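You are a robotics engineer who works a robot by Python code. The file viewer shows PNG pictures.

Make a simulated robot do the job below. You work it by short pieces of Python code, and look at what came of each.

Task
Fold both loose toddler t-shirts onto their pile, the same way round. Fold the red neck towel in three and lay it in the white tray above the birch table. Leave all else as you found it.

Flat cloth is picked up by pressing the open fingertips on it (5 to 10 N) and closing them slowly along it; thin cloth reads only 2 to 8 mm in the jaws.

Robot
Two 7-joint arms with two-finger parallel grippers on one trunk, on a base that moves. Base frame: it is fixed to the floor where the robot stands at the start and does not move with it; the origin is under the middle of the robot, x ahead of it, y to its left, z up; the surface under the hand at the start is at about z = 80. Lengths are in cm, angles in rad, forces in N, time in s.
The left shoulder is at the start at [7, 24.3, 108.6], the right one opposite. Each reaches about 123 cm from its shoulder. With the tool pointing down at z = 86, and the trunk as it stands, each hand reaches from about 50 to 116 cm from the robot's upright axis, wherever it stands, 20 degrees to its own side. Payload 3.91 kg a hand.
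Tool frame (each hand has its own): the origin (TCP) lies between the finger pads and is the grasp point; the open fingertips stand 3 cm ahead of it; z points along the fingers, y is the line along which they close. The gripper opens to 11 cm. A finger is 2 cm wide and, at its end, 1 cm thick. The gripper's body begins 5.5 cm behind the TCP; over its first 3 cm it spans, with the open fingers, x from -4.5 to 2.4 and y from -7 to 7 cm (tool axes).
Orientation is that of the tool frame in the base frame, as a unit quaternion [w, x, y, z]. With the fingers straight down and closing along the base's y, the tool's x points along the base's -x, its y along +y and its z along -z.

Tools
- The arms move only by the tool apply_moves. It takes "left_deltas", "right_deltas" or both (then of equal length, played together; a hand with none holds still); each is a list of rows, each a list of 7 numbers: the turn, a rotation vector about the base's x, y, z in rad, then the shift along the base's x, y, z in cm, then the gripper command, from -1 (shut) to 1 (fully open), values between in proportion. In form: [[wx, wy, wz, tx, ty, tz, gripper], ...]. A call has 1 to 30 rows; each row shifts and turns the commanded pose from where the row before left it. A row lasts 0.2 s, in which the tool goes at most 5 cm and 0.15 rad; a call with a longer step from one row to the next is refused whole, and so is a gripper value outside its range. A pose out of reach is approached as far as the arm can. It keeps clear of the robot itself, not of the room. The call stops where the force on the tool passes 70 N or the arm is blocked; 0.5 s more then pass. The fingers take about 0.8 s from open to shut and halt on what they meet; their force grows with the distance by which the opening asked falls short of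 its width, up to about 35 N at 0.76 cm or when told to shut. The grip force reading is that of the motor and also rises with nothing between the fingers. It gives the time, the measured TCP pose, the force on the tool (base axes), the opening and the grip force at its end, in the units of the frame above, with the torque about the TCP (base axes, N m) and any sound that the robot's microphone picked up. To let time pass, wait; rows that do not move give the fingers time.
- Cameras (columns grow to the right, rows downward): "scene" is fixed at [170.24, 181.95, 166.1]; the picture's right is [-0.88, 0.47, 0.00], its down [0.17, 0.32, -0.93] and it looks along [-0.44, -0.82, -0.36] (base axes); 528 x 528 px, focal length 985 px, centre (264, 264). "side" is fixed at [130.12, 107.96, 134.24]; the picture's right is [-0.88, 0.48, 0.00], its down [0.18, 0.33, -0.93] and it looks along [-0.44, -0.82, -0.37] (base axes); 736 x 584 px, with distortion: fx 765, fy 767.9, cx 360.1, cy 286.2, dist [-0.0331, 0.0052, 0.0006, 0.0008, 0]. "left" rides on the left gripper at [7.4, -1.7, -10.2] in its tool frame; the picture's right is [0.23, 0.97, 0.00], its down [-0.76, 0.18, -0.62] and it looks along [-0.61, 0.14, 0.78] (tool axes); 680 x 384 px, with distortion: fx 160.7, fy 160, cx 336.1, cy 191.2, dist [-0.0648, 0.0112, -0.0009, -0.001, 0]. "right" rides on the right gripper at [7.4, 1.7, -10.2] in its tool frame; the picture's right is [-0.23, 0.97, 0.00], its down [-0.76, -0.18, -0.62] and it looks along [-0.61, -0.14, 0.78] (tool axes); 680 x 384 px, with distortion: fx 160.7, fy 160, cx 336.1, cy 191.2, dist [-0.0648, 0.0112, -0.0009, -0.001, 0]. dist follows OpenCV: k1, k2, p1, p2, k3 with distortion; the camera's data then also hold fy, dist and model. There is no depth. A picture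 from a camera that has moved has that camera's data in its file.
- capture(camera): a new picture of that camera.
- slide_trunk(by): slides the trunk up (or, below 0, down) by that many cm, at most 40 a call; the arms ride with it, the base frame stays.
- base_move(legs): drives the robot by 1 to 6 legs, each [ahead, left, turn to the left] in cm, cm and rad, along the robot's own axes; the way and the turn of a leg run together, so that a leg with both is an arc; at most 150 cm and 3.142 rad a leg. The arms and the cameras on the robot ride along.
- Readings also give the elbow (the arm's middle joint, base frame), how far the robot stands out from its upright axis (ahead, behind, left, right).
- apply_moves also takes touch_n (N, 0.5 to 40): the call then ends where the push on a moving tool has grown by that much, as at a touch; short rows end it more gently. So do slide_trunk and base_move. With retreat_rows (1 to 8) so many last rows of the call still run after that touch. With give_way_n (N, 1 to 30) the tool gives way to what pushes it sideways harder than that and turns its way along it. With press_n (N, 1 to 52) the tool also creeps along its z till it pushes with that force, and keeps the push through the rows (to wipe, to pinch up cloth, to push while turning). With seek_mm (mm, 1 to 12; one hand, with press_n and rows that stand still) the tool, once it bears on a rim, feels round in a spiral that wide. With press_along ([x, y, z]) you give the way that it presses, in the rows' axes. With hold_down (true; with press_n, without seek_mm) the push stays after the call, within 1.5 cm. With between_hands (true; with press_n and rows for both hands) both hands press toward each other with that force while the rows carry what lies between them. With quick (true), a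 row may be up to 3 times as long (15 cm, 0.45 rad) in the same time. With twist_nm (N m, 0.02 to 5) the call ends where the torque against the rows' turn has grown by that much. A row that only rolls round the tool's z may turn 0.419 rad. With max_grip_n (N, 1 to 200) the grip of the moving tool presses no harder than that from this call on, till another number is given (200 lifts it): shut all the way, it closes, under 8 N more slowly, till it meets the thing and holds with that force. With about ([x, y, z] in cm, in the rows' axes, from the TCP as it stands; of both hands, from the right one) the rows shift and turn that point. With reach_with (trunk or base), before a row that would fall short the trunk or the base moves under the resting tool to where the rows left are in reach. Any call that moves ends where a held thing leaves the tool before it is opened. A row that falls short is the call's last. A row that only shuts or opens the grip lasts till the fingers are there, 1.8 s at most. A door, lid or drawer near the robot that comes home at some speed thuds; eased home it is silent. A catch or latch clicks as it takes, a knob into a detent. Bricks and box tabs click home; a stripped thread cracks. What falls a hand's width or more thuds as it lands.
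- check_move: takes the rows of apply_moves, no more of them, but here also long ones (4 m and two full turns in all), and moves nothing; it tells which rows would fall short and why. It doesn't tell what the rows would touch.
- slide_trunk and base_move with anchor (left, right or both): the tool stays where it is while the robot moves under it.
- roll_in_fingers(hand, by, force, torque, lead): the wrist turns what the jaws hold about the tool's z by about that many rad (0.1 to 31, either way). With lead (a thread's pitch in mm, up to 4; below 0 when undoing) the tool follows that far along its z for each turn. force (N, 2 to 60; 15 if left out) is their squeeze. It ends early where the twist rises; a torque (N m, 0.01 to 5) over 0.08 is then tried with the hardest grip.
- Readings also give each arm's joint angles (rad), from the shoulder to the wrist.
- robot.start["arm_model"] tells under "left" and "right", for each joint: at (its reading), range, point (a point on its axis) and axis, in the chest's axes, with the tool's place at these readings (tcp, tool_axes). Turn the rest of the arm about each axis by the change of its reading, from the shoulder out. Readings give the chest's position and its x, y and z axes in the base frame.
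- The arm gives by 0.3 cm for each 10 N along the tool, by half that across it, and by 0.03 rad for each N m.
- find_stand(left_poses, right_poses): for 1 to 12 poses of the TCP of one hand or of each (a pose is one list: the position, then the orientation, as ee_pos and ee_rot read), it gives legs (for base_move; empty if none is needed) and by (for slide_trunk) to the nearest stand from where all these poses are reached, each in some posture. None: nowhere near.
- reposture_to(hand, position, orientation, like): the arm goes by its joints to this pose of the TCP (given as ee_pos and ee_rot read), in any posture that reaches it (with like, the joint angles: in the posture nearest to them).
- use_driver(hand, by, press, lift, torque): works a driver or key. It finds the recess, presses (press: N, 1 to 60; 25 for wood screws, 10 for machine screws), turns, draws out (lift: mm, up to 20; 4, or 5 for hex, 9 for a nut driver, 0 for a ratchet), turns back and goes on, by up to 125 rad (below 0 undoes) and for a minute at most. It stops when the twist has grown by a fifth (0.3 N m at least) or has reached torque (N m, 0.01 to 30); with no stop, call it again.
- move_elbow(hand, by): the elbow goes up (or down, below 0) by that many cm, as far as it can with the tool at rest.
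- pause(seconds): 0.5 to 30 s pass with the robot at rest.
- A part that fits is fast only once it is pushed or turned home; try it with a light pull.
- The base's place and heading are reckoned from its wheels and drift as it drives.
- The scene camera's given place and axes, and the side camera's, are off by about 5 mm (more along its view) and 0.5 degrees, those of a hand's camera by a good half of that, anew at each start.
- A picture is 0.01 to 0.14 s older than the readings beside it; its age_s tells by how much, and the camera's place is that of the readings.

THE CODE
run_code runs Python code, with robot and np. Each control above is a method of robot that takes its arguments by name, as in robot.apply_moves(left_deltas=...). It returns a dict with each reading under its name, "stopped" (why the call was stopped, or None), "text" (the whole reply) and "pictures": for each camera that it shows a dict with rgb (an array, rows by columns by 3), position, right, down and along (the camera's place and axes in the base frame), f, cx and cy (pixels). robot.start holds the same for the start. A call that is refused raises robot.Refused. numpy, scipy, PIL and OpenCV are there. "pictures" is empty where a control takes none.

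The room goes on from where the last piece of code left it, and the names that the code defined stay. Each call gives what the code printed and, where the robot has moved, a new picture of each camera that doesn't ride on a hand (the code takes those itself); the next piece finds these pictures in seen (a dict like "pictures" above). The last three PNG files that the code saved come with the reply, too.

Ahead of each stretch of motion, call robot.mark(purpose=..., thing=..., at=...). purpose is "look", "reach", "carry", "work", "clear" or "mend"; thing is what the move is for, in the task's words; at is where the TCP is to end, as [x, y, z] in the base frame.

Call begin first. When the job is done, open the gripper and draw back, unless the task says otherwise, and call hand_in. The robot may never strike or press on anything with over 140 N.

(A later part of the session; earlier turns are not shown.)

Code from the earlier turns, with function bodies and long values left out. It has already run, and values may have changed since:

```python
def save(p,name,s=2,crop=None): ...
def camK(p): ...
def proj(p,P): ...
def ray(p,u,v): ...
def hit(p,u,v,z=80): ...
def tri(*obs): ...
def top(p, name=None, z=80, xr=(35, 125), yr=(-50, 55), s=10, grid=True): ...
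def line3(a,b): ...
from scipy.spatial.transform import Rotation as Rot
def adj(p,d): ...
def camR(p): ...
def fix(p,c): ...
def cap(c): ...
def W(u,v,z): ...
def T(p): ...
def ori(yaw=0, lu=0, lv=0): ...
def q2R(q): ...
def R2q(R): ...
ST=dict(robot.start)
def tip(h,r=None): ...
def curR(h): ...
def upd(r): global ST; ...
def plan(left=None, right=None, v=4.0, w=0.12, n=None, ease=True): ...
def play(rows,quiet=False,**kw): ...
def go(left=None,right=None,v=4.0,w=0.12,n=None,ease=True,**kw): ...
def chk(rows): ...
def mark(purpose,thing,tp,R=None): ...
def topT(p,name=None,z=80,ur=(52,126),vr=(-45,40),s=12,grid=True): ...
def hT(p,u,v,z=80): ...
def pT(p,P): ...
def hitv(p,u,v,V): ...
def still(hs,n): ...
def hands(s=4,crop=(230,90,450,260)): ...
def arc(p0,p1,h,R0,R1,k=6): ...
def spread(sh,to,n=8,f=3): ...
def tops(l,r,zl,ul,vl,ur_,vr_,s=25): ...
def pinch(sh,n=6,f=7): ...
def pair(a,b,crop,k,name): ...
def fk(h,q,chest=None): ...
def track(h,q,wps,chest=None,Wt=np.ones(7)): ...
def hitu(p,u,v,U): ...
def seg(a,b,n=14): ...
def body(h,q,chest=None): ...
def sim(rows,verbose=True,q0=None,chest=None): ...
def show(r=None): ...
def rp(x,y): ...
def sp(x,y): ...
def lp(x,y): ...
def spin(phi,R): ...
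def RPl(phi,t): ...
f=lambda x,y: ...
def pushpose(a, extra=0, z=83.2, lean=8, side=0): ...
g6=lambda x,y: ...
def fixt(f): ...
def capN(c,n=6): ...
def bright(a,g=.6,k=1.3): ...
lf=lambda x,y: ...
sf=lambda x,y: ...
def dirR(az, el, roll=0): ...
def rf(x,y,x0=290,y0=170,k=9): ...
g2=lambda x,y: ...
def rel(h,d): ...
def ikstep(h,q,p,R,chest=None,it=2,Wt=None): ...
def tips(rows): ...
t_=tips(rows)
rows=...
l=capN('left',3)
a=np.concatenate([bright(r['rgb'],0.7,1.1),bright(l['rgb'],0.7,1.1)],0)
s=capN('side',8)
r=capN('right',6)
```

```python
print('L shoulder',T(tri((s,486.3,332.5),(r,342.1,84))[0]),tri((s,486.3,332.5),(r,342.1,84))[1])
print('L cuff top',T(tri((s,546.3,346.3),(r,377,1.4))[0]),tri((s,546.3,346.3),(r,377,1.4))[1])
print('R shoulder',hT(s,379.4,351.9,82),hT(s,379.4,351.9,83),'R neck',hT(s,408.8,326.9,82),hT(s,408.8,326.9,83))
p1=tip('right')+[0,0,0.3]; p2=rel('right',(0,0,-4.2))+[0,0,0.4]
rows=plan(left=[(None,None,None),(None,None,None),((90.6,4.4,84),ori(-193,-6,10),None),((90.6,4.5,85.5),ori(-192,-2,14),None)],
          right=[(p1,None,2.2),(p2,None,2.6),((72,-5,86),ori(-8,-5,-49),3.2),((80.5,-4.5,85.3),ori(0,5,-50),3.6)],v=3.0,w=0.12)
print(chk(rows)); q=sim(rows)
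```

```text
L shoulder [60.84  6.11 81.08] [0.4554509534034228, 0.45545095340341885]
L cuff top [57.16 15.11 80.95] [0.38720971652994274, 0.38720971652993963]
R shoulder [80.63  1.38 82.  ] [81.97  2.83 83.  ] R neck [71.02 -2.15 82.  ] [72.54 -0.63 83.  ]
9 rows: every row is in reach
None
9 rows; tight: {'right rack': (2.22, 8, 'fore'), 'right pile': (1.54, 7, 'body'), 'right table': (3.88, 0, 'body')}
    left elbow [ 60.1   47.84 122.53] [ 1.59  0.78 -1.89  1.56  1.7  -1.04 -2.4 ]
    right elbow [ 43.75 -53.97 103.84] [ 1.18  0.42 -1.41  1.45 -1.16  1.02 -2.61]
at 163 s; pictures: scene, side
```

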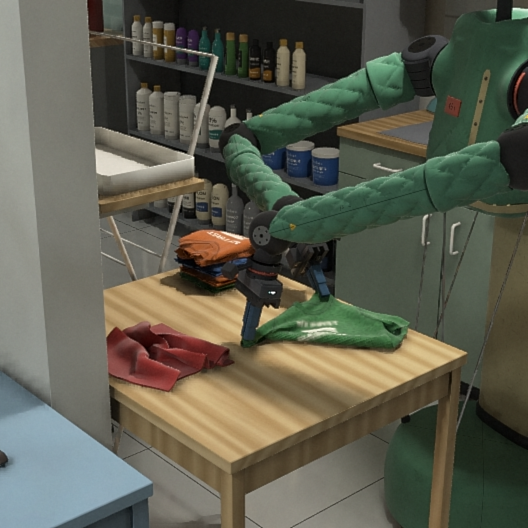

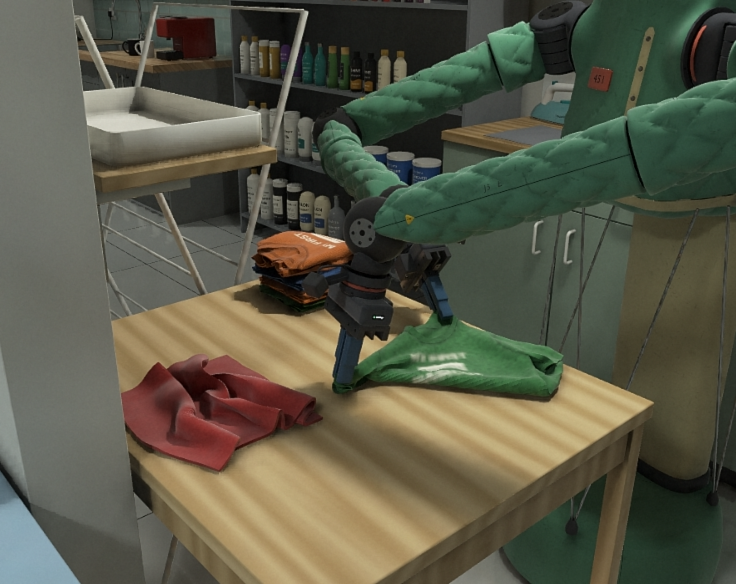

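```python
p2=rel('right',(0,0,-3.6))+[0,0,0.6]
rows=plan(left=[(None,None,None),(None,None,None),((90.6,5,84),ori(-193,-6,10),None),((90.6,6,85.5),ori(-192,-2,14),None)],
          right=[(p1,None,2.2),(p2,None,2.6),((71,-2.6,86.3),ori(-14,-14,-46),3.2),((79,-2.8,86),ori(-12,-12,-45),3.6)],v=3.0,w=0.12)
print(p2,chk(rows)); q=sim(rows)
```

```text
8 rows: every row is in reach
[64.4  -2.15 85.72] None
8 rows; tight: {'right rack': (4.94, 7, 'fore'), 'right pile': (4.58, 0, 'wrist'), 'right table': (3.89, 0, 'body')}
    left elbow [ 59.52  48.87 122.6 ] [ 1.59  0.8  -1.89  1.57  1.7  -1.04 -2.41]
    right elbow [ 42.46 -56.72 105.46] [ 1.21  0.48 -1.48  1.66 -1.53  0.77 -2.15]
at 163 s; pictures: scene, side
```

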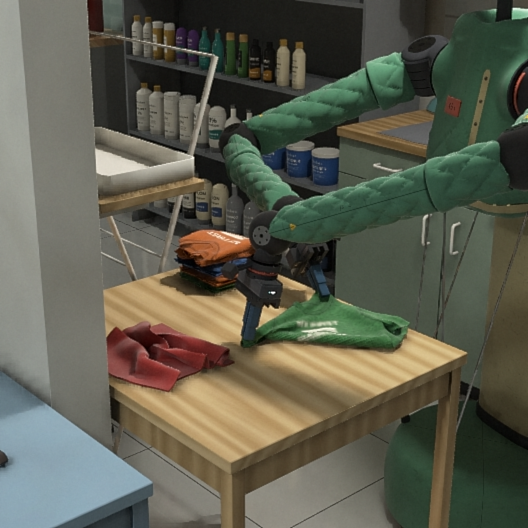

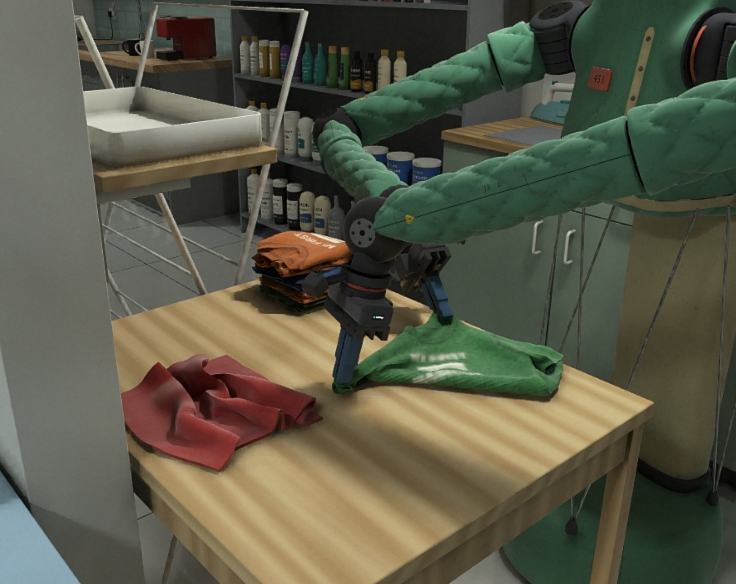

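```python
def cat(*rs):
    o={}
    for r_ in rs:
        for k,v in r_.items(): o.setdefault(k,[]).extend(v)
    return o
rows=plan(left=[(None,None,None),(None,None,None),((90.6,5,84),ori(-193,-6,10),None),((90.6,6,85.5),ori(-192,-2,14),None)],
          right=[(tip('right'),None,2.3),(p2,None,2.6),((71,-2.6,86.3),ori(-14,-14,-46),3.2),((79,-2.8,86),ori(-12,-12,-45),3.6)],v=2.6,w=0.12)
for x_ in rows['right_deltas']: x_[6]=max(x_[6],2.3/5.5-1)
pre={'left_deltas':[[0,0,0,0,0,0,-1]]*2,'right_deltas':[[0,0,0,0,0,0,2.3/5.5-1]]*2}
mark('reach','green t-shirt shoulder',(79,-2.8,86),ori(-12,-12,-45))
play(cat(pre,rows))
s=capN('side',4); r=capN('right',4)
save(bright(s['rgb'],0.7,1.1),'s2.png',7,(310,285,580,415))
save(bright(r['rgb'],0.65,1.1),'r2.png',6,(230,0,480,260))
```

```text
t 167.1 stopped None
  left tip [90.7   5.96 85.39] w 0.33 ff 33.1 F [ 0.29 -0.07 -0.2 ] elb [ 59.26  48.99 122.4 ] q [ 1.6   0.8  -1.89  1.57  1.71 -1.05 -2.42]
  right tip [79.17 -2.93 85.9 ] w 3.45 ff 0.2 F [-0.16  0.65  0.7 ] elb [ 42.18 -56.72 105.3 ] q [ 1.21  0.48 -1.47  1.66 -1.53  0.78 -2.14]
at 167 s; pictures: scene, side, s2.png, r2.png
```

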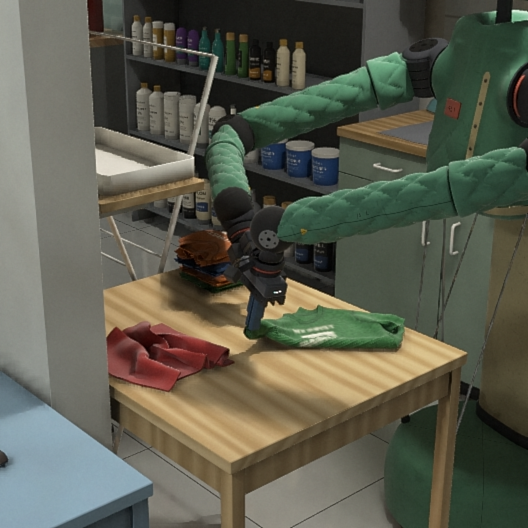

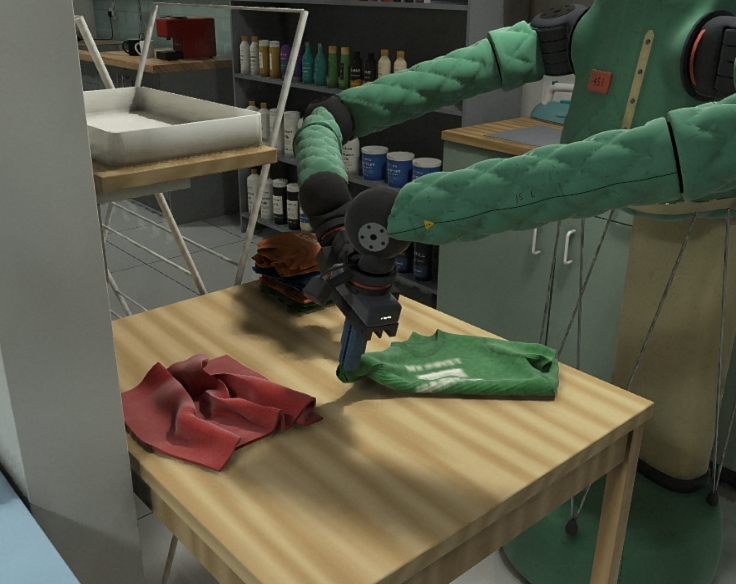

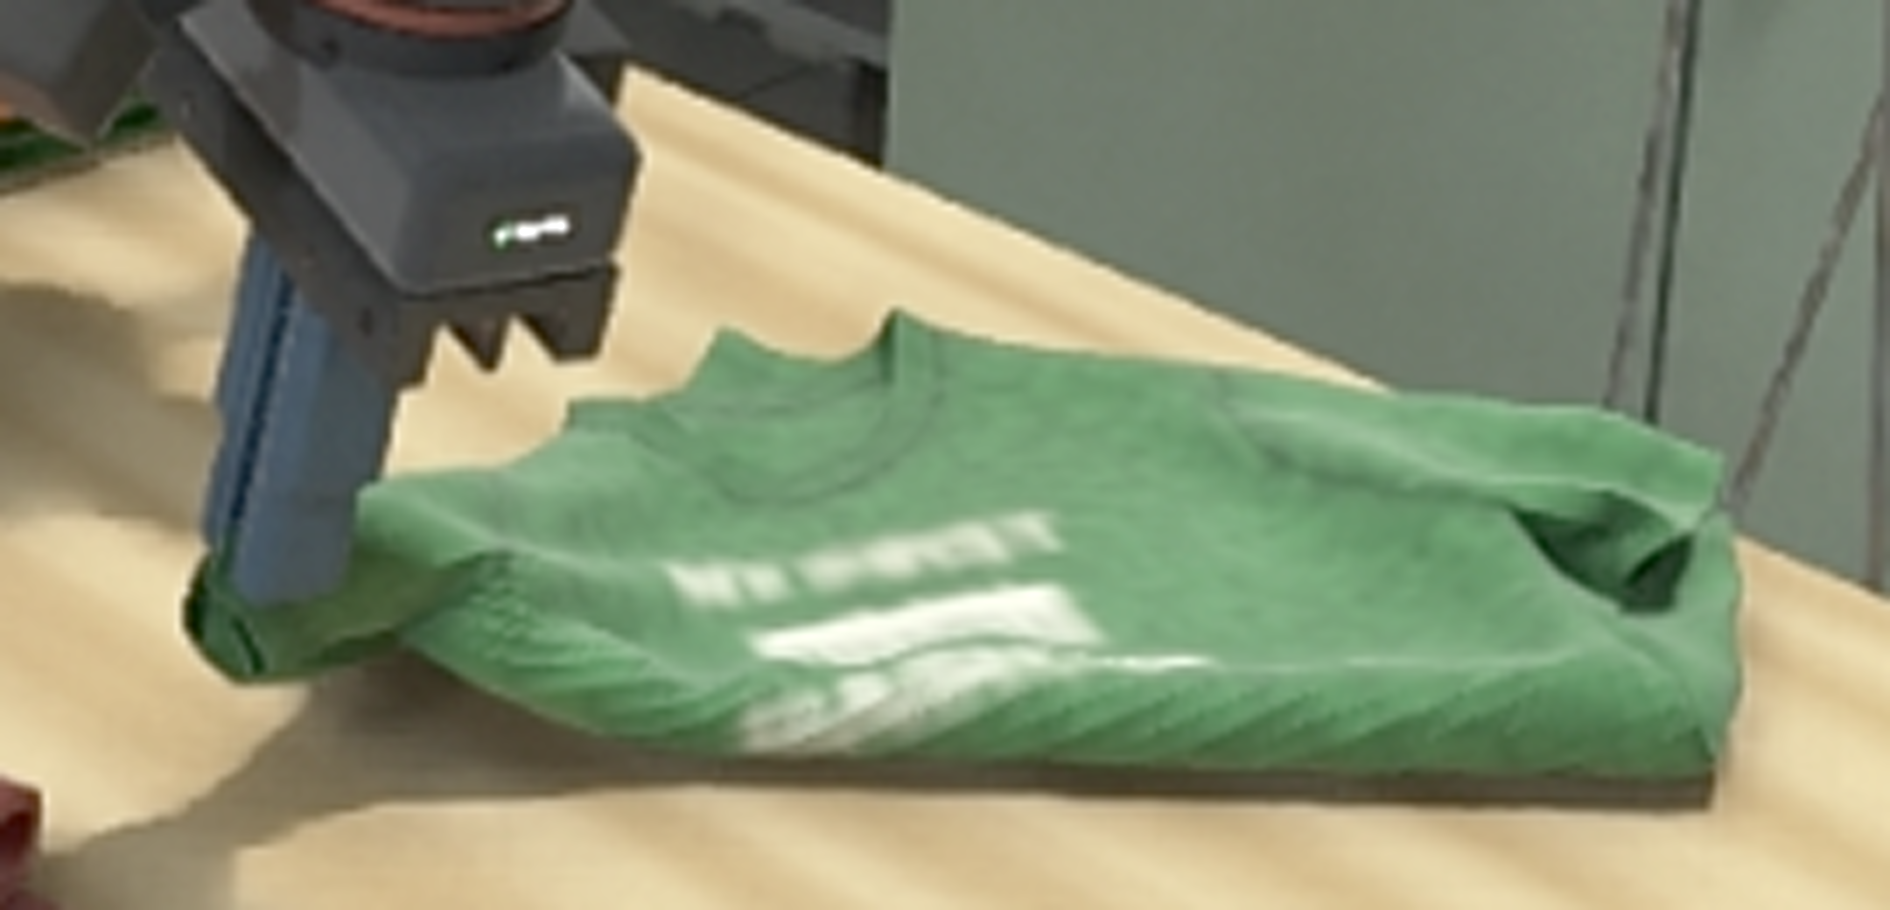

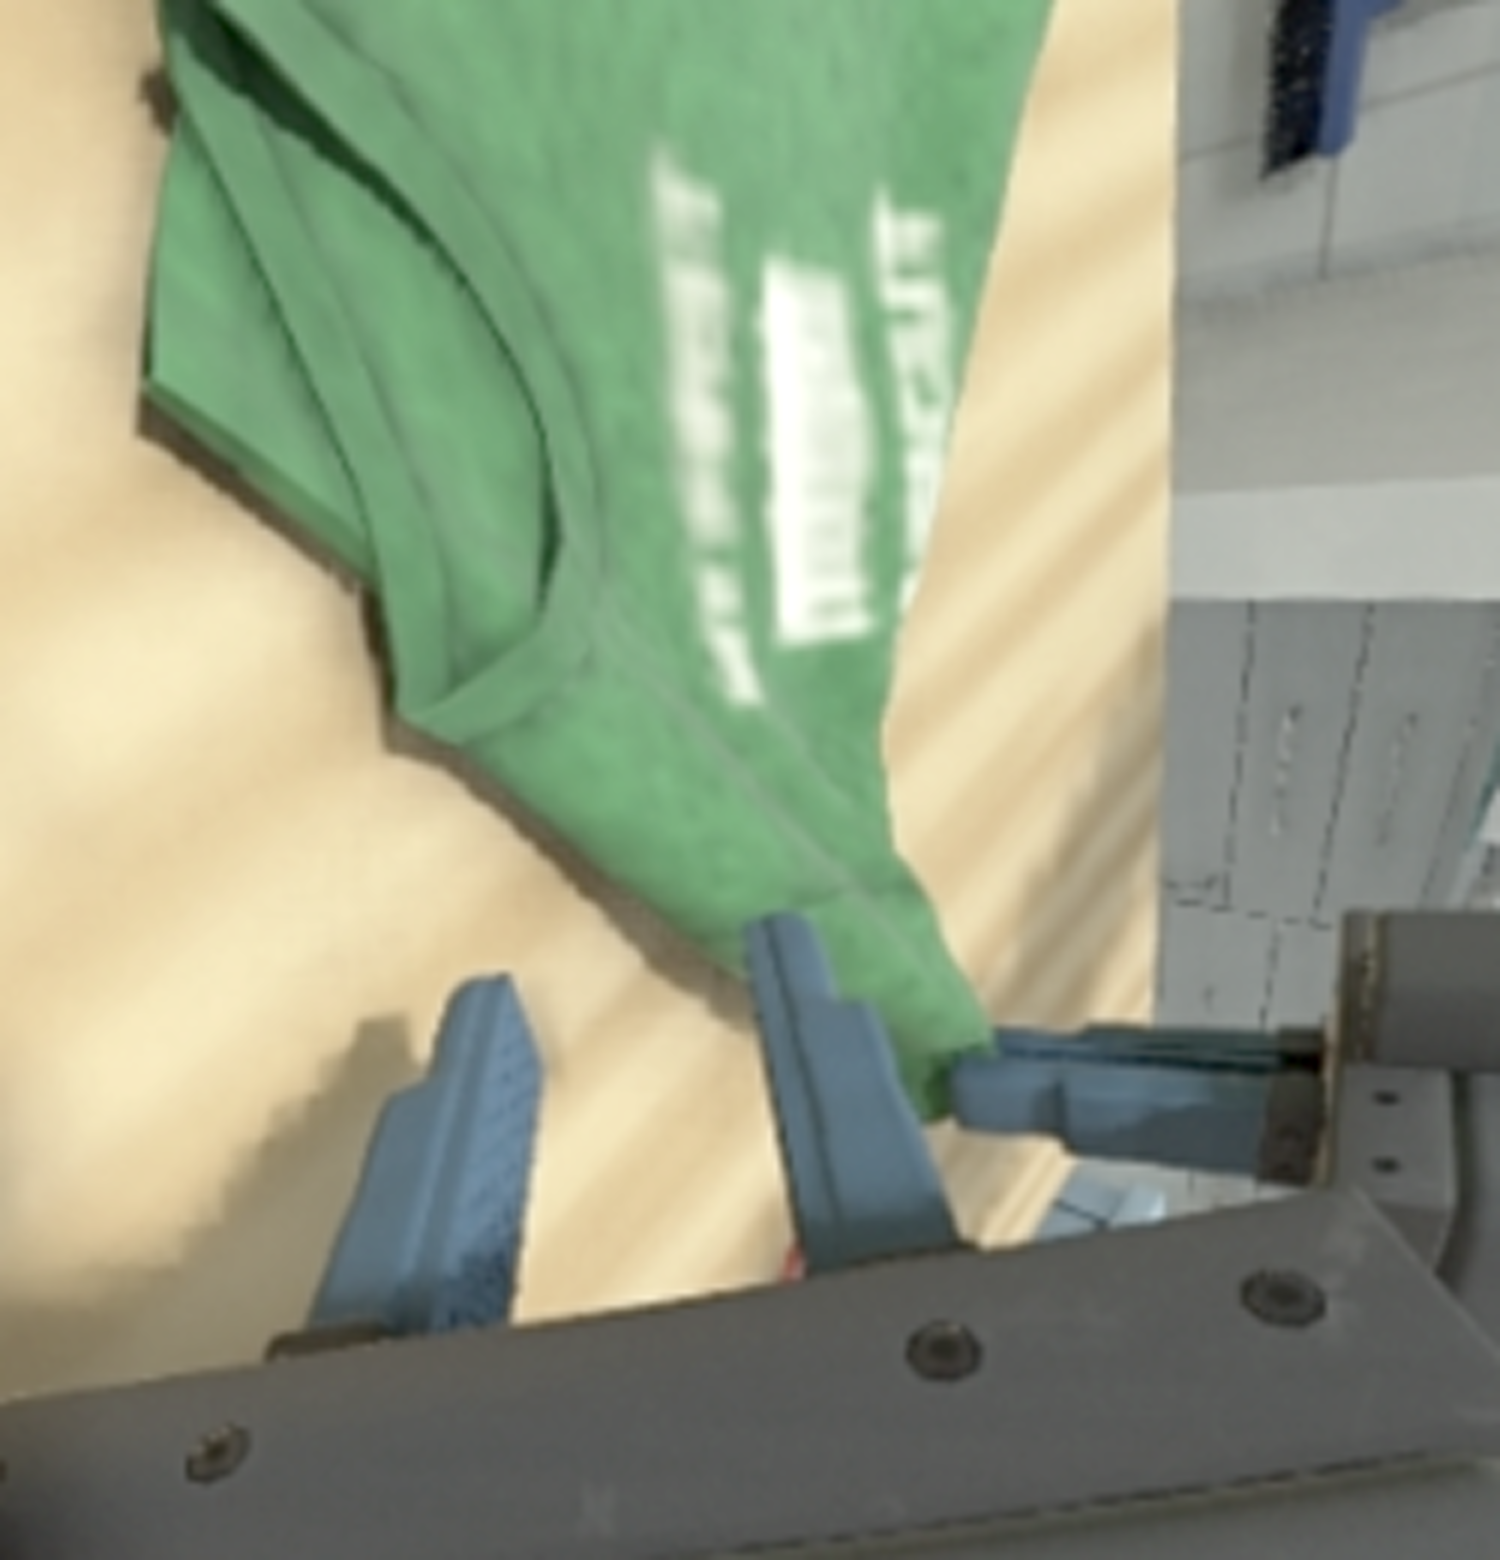

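```python
topT(r,'t.png',z=80.6,ur=(58,88),vr=(-8,14),s=40)
for nm,(x,y) in {'hc1':(255,64),'hem@collar':(260,17),'seam@collar':(292,93),'collar mid':(280,58),'Rneck':(297,119)}.items(): print(nm,hT(r,x,y,80.5),hT(r,x,y,81))
X,e=tri((r,255,64),(s,310+722/7,285+328/7));print(T(X),e)
X,e=tri((r,297,119),(s,310+570/7,285+403/7));print(T(X),e)
```

```text
hc1 [70.12 -2.19 80.5 ] [70.11 -2.43 81.  ]
hem@collar [67.91  0.18 80.5 ] [67.97 -0.13 81.  ]
seam@collar [73.32 -0.45 80.5 ] [73.21 -0.74 81.  ]
collar mid [70.61  0.12 80.5 ] [70.58 -0.19 81.  ]
Rneck [75.49 -1.36 80.5 ] [75.31 -1.62 81.  ]
[70.03 -2.24 80.76] [0.10776207817394103, 0.10776207817391574]
[75.38 -1.53 80.81] [0.008656053086660872, 0.008656053086634436]
at 167 s; pictures: t.png
```

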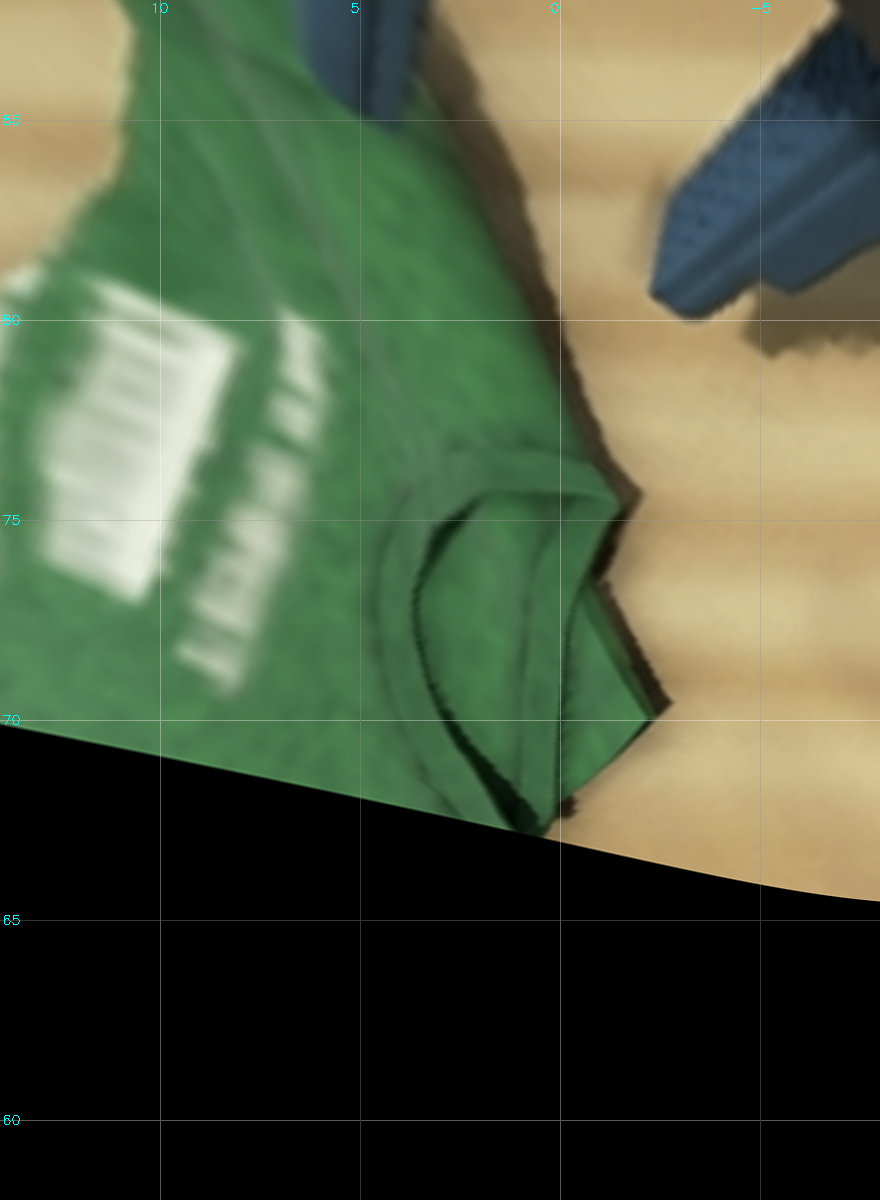

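```python
RH=ori(-96,0,0)
rows=plan(right=[((73.5,-2.2,85.6),ori(-60,-5,-18),2.6),((70.5,-1.45,82.8),RH,2.2)],v=3.0,w=0.14)
print(chk(rows)); q=sim(rows)
```

```text
13 rows: every row is in reach
None
13 rows; tight: {'right rack': (4.79, 7, 'fore'), 'right pile': (5.21, 0, 'body')}
    left elbow [ 59.65  48.89 122.28] [ 1.6   0.8  -1.89  1.57  1.71 -1.05 -2.42]
    right elbow [ 50.9  -46.84 113.71] [ 1.42  0.26 -1.7   1.71 -1.75  1.43 -0.22]
at 167 s; pictures: scene, side
```

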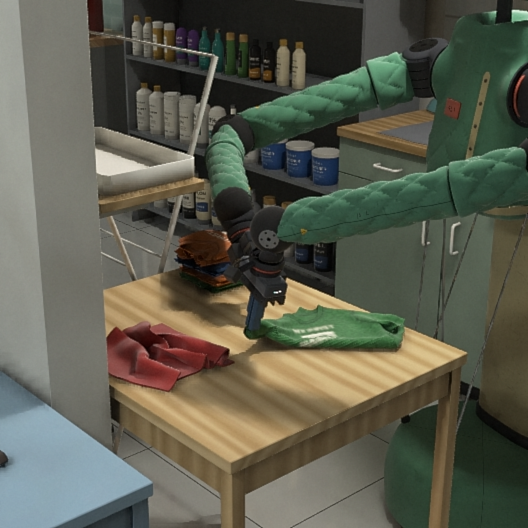

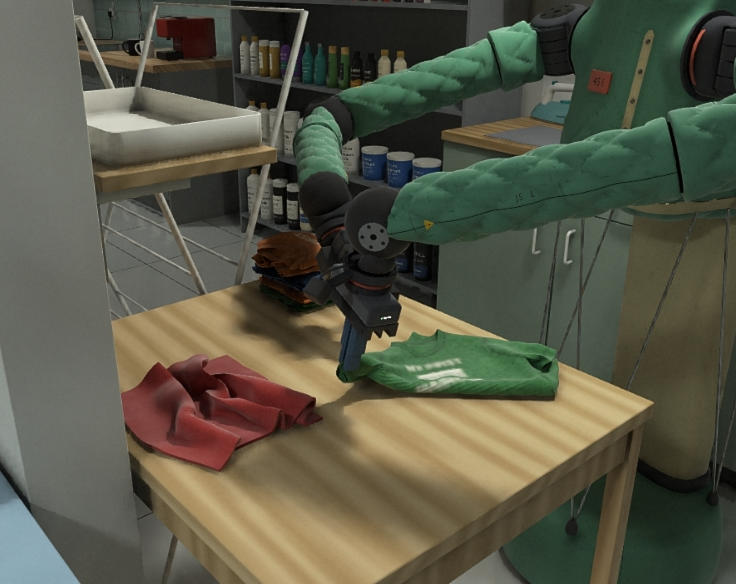

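```python
mark('reach','green t-shirt hem corner',(70.5,-1.45,80.5),RH)
play(rows)
r=capN('right',6)
topT(r,'t.png',z=80.65,ur=(63,78),vr=(-7,8),s=70)
save(bright(r['rgb'],0.65,1.1),'r2.png',10,(270,80,400,200))
```

```text
t 170.1 stopped None
  left tip [90.75  5.94 85.39] w 0.33 ff 33.3 F [ 0.1  -0.02 -0.2 ] elb [ 59.24  48.9  122.4 ] q [ 1.6   0.8  -1.89  1.57  1.7  -1.05 -2.42]
  right tip [70.5  -1.42 82.77] w 2.25 ff 0.1 F [0.14 0.17 0.4 ] elb [ 50.38 -47.07 113.6 ] q [ 1.41  0.27 -1.7   1.72 -1.76  1.42 -0.21]
at 170 s; pictures: scene, side, t.png, r2.png
```

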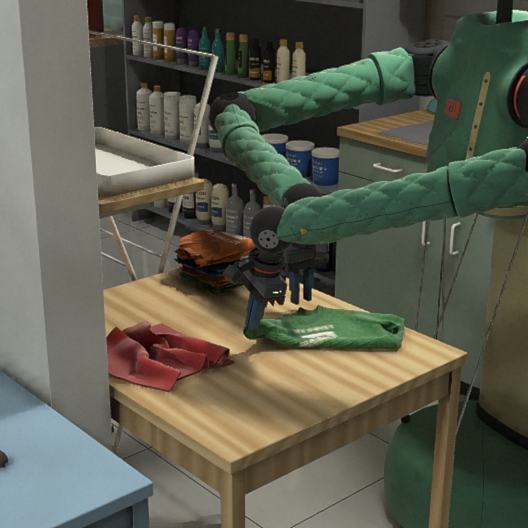

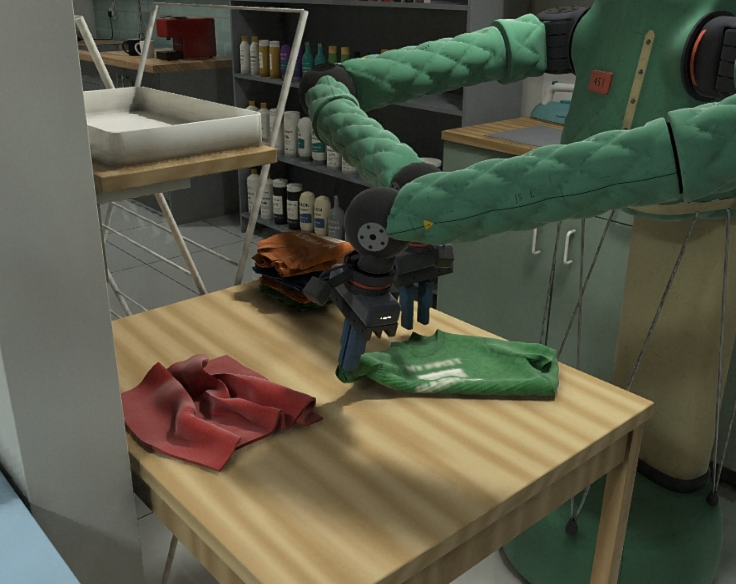

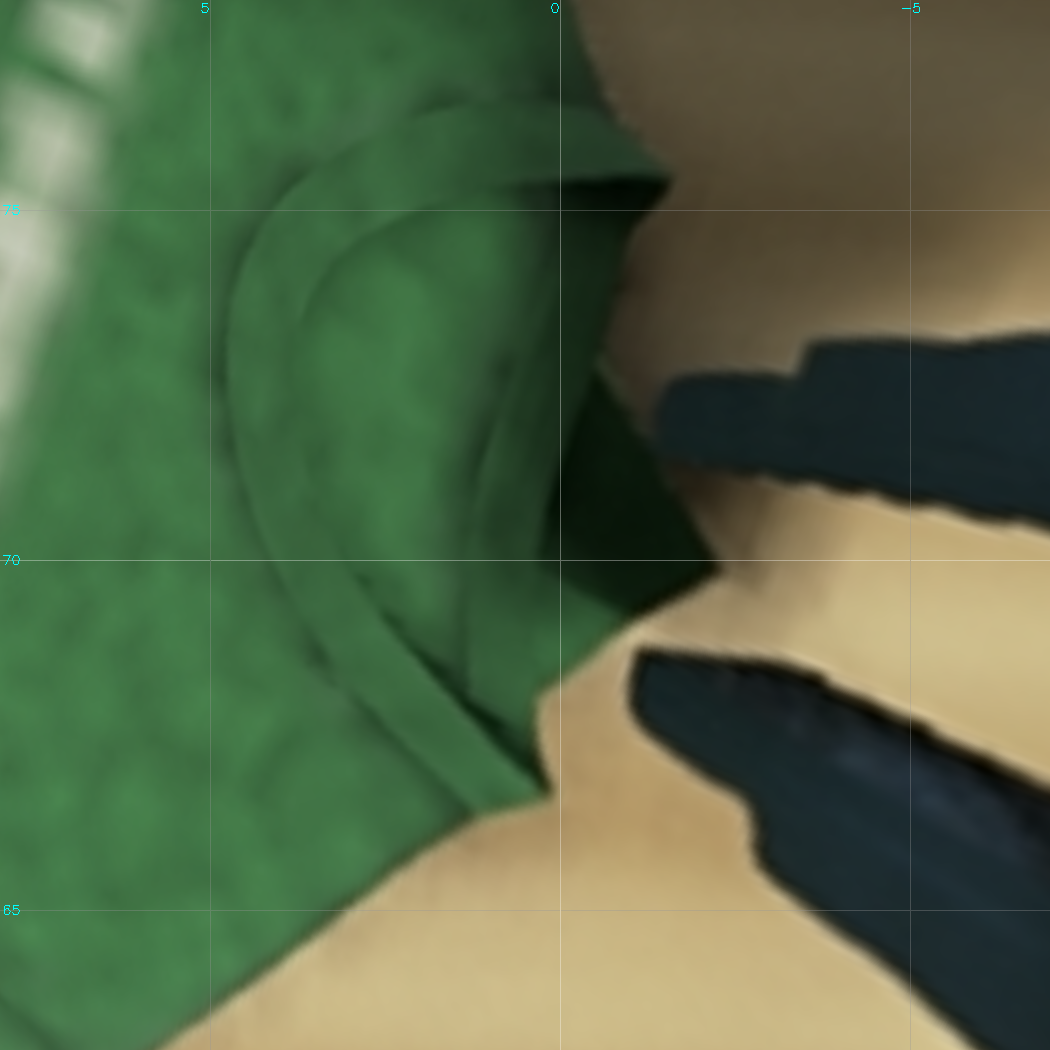

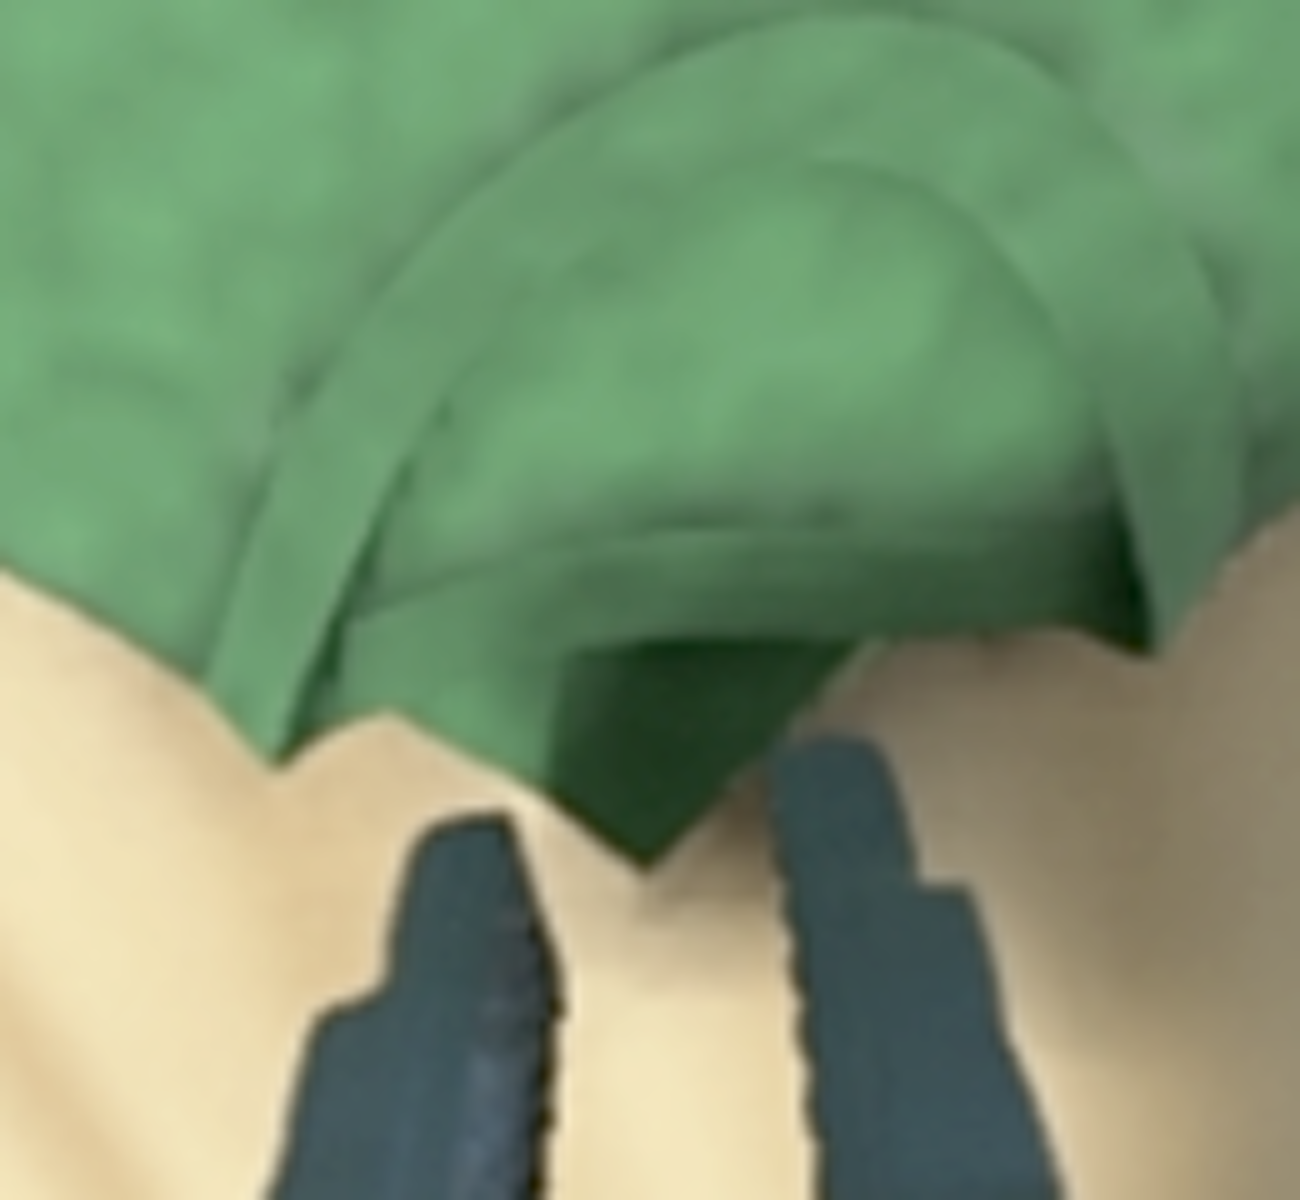

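```python
go(right=[((70.2,-1.42,80.6),RH,2.2)],v=1.2)
play(still(['right'],3),press_n=7)
pinch({'right':(0,0,0)})
r=capN('right',3)
save(bright(r['rgb'],0.6,1.2),'r2.png',10,(270,80,400,200))
```

```text
t 171.1 stopped None
  left tip [90.75  5.95 85.38] w 0.33 ff 33.2 F [ 0.1  -0.02 -0.3 ] elb [ 59.24  48.9  122.4 ] q [ 1.6   0.8  -1.89  1.57  1.7  -1.05 -2.42]
  right tip [70.22 -1.44 80.62] w 2.25 ff 0.1 F [-0.08  0.12  0.4 ] elb [ 50.2  -46.93 112.4 ] q [ 1.39  0.27 -1.72  1.71 -1.78  1.4  -0.21]
t 172.0 stopped None
  left tip [90.71  5.95 85.43] w 0.33 ff 33.3 F [-0.02 -0.1  -0.2 ] elb [ 59.24  48.9  122.4 ] q [ 1.6   0.8  -1.89  1.57  1.7  -1.05 -2.42]
  right tip [70.17 -1.39 80.2 ] w 2.25 ff 0.1 F [-1.38 -0.21  5.9 ] elb [ 50.13 -46.81 112.2 ] q [ 1.39  0.27 -1.72  1.7  -1.79  1.4  -0.21]
t 178.7 stopped None
  left tip [90.74  5.94 85.4 ] w 0.33 ff 33.3 F [-0.02 -0.1  -0.2 ] elb [ 59.32  48.78 122.4 ] q [ 1.6   0.8  -1.89  1.57  1.71 -1.05 -2.42]
  right tip [70.2  -1.39 80.2 ] w 0.24 ff 17.3 F [-1.41  0.11  6.6 ] elb [ 50.1  -46.91 112.1 ] q [ 1.38  0.27 -1.72  1.7  -1.78  1.4  -0.22]
at 179 s; pictures: scene, side, r2.png
```

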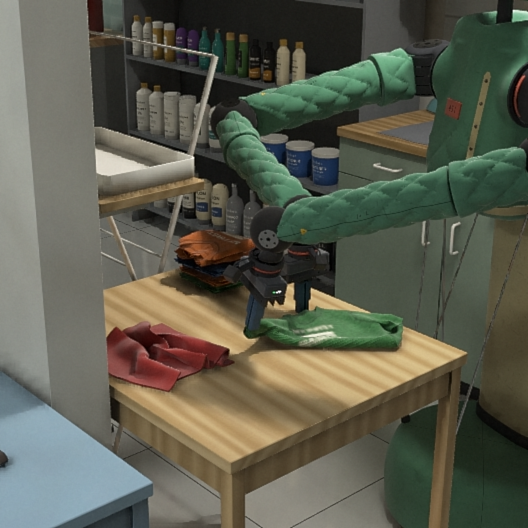

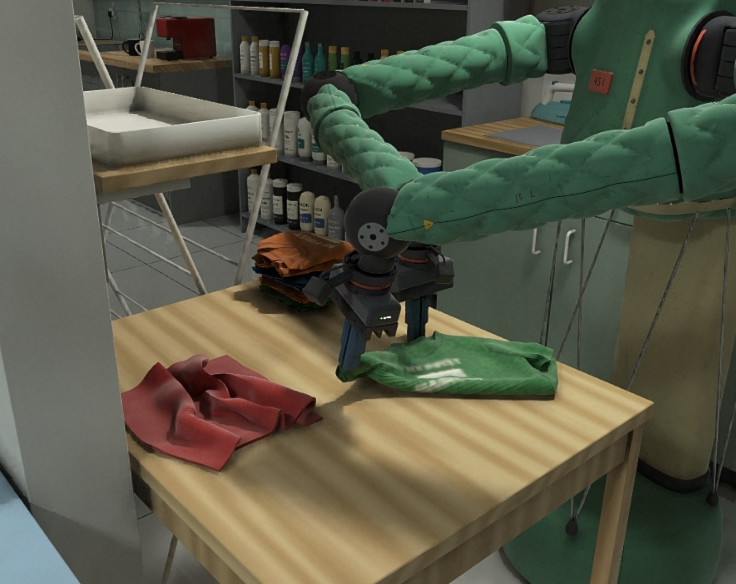

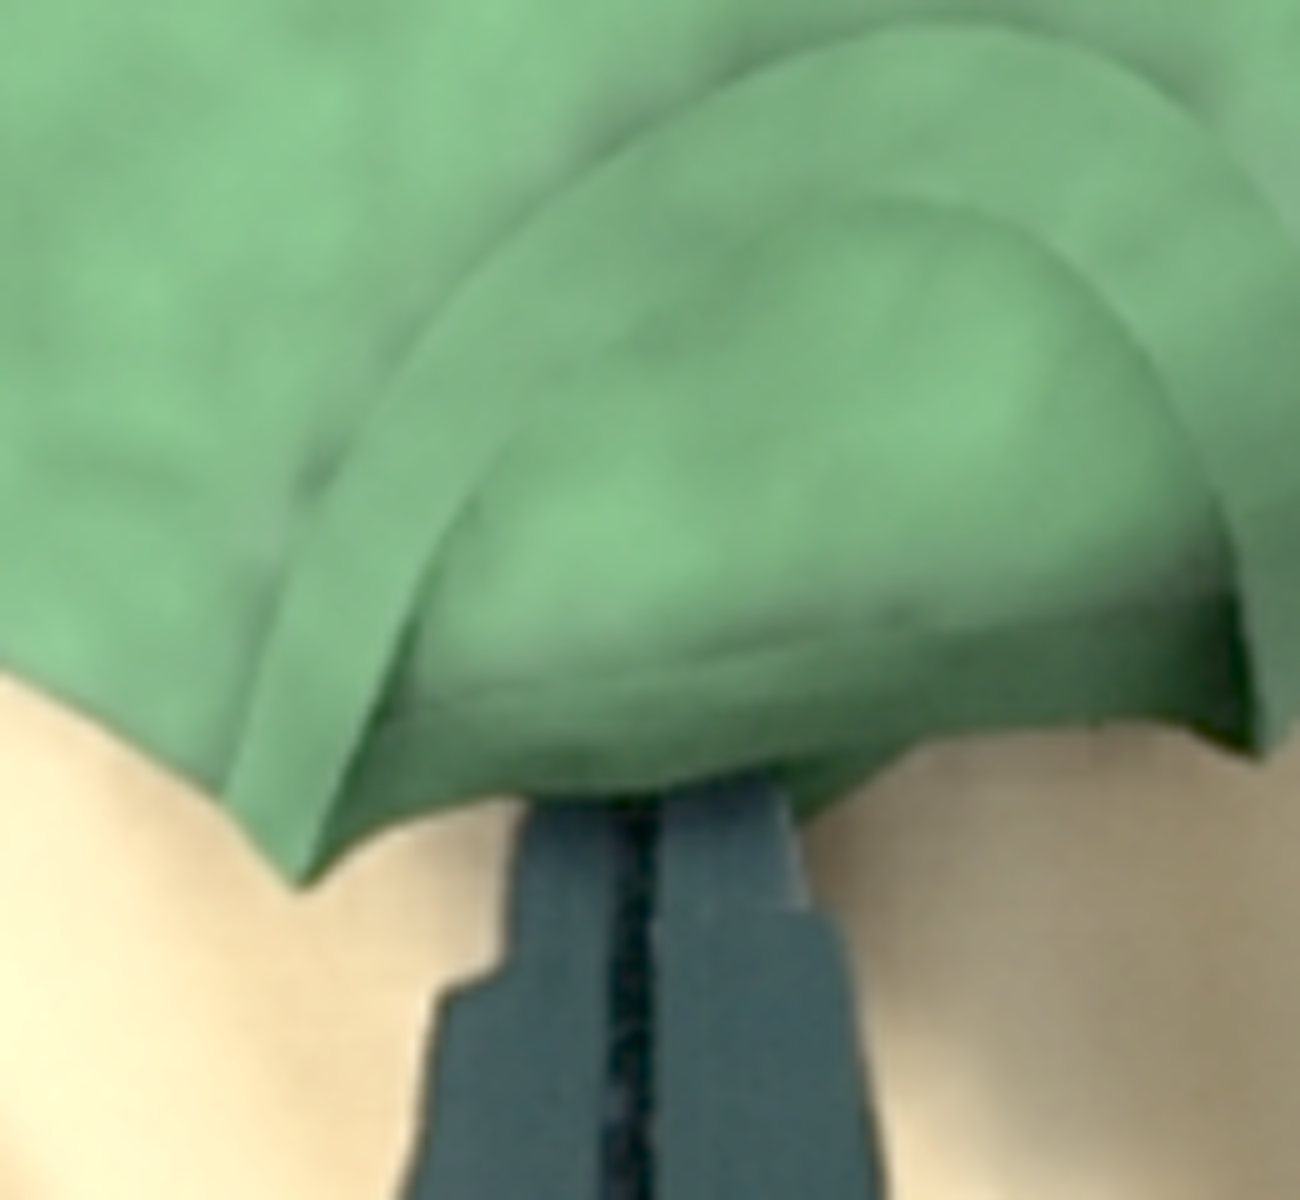

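```python
rows=plan(left=[((90.7,6.5,89),None,None),((91,12,99),ori(-195,-6,12),None)],
          right=[((70.2,-0.8,85.5),None,None),((70.3,7,98),ori(-112,-8,-5),None)],v=3.0,w=0.12)
q=sim(rows)
```

```text
8 rows; tight: {'right rack': (1.37, 7, 'upper')}
    left elbow [ 55.78  54.35 128.07] [ 1.76  0.92 -1.86  1.66  1.71 -1.19 -2.48]
    right elbow [ 53.02 -43.02 120.09] [ 1.53  0.19 -1.56  1.78 -1.74  1.47  0.19]
at 179 s; pictures: none, as the robot has not moved
```

```python
rows=plan(left=[((90.7,6.3,87.5),None,None),((90.7,8,91),ori(-193,-4,13),None)],
          right=[((70.2,-1.2,83.5),ori(-98,-1,-5),None),((70.2,2,88),ori(-103,-5,-20),None)],v=2.5,w=0.12)
q=sim(rows)
mark('work','green t-shirt',(66,43,110),ori(-124,-5,-30))
play(rows)
s=capN('side',3); r=capN('right',3)
save(bright(s['rgb'],0.7,1.1),'s2.png',6,(310,255,600,425))
save(bright(r['rgb'],0.65,1.1),'r2.png',5,(200,0,500,230))
```

```text
5 rows; tight: {'right rack': (5.62, 1, 'fore')}
    left elbow [ 58.24  51.18 124.93] [ 1.67  0.85 -1.88  1.62  1.69 -1.1  -2.42]
    right elbow [ 47.84 -51.43 110.8 ] [ 1.34  0.36 -1.56  1.82 -1.77  1.2  -0.11]
t 180.2 stopped None
  left tip [90.73  7.98 91.02] w 0.33 ff 34.0 F [ 0.17 -0.14 -0.5 ] elb [ 57.9   51.14 125.1 ] q [ 1.67  0.85 -1.88  1.62  1.69 -1.1  -2.41]
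  right tip [70.21  1.96 87.68] w 0.21 ff 17.1 F [-0.2   0.04  0.1 ] elb [ 47.46 -51.44 110.8 ] q [ 1.34  0.36 -1.56  1.82 -1.77  1.2  -0.11]
at 181 s; pictures: scene, side, s2.png, r2.png
```

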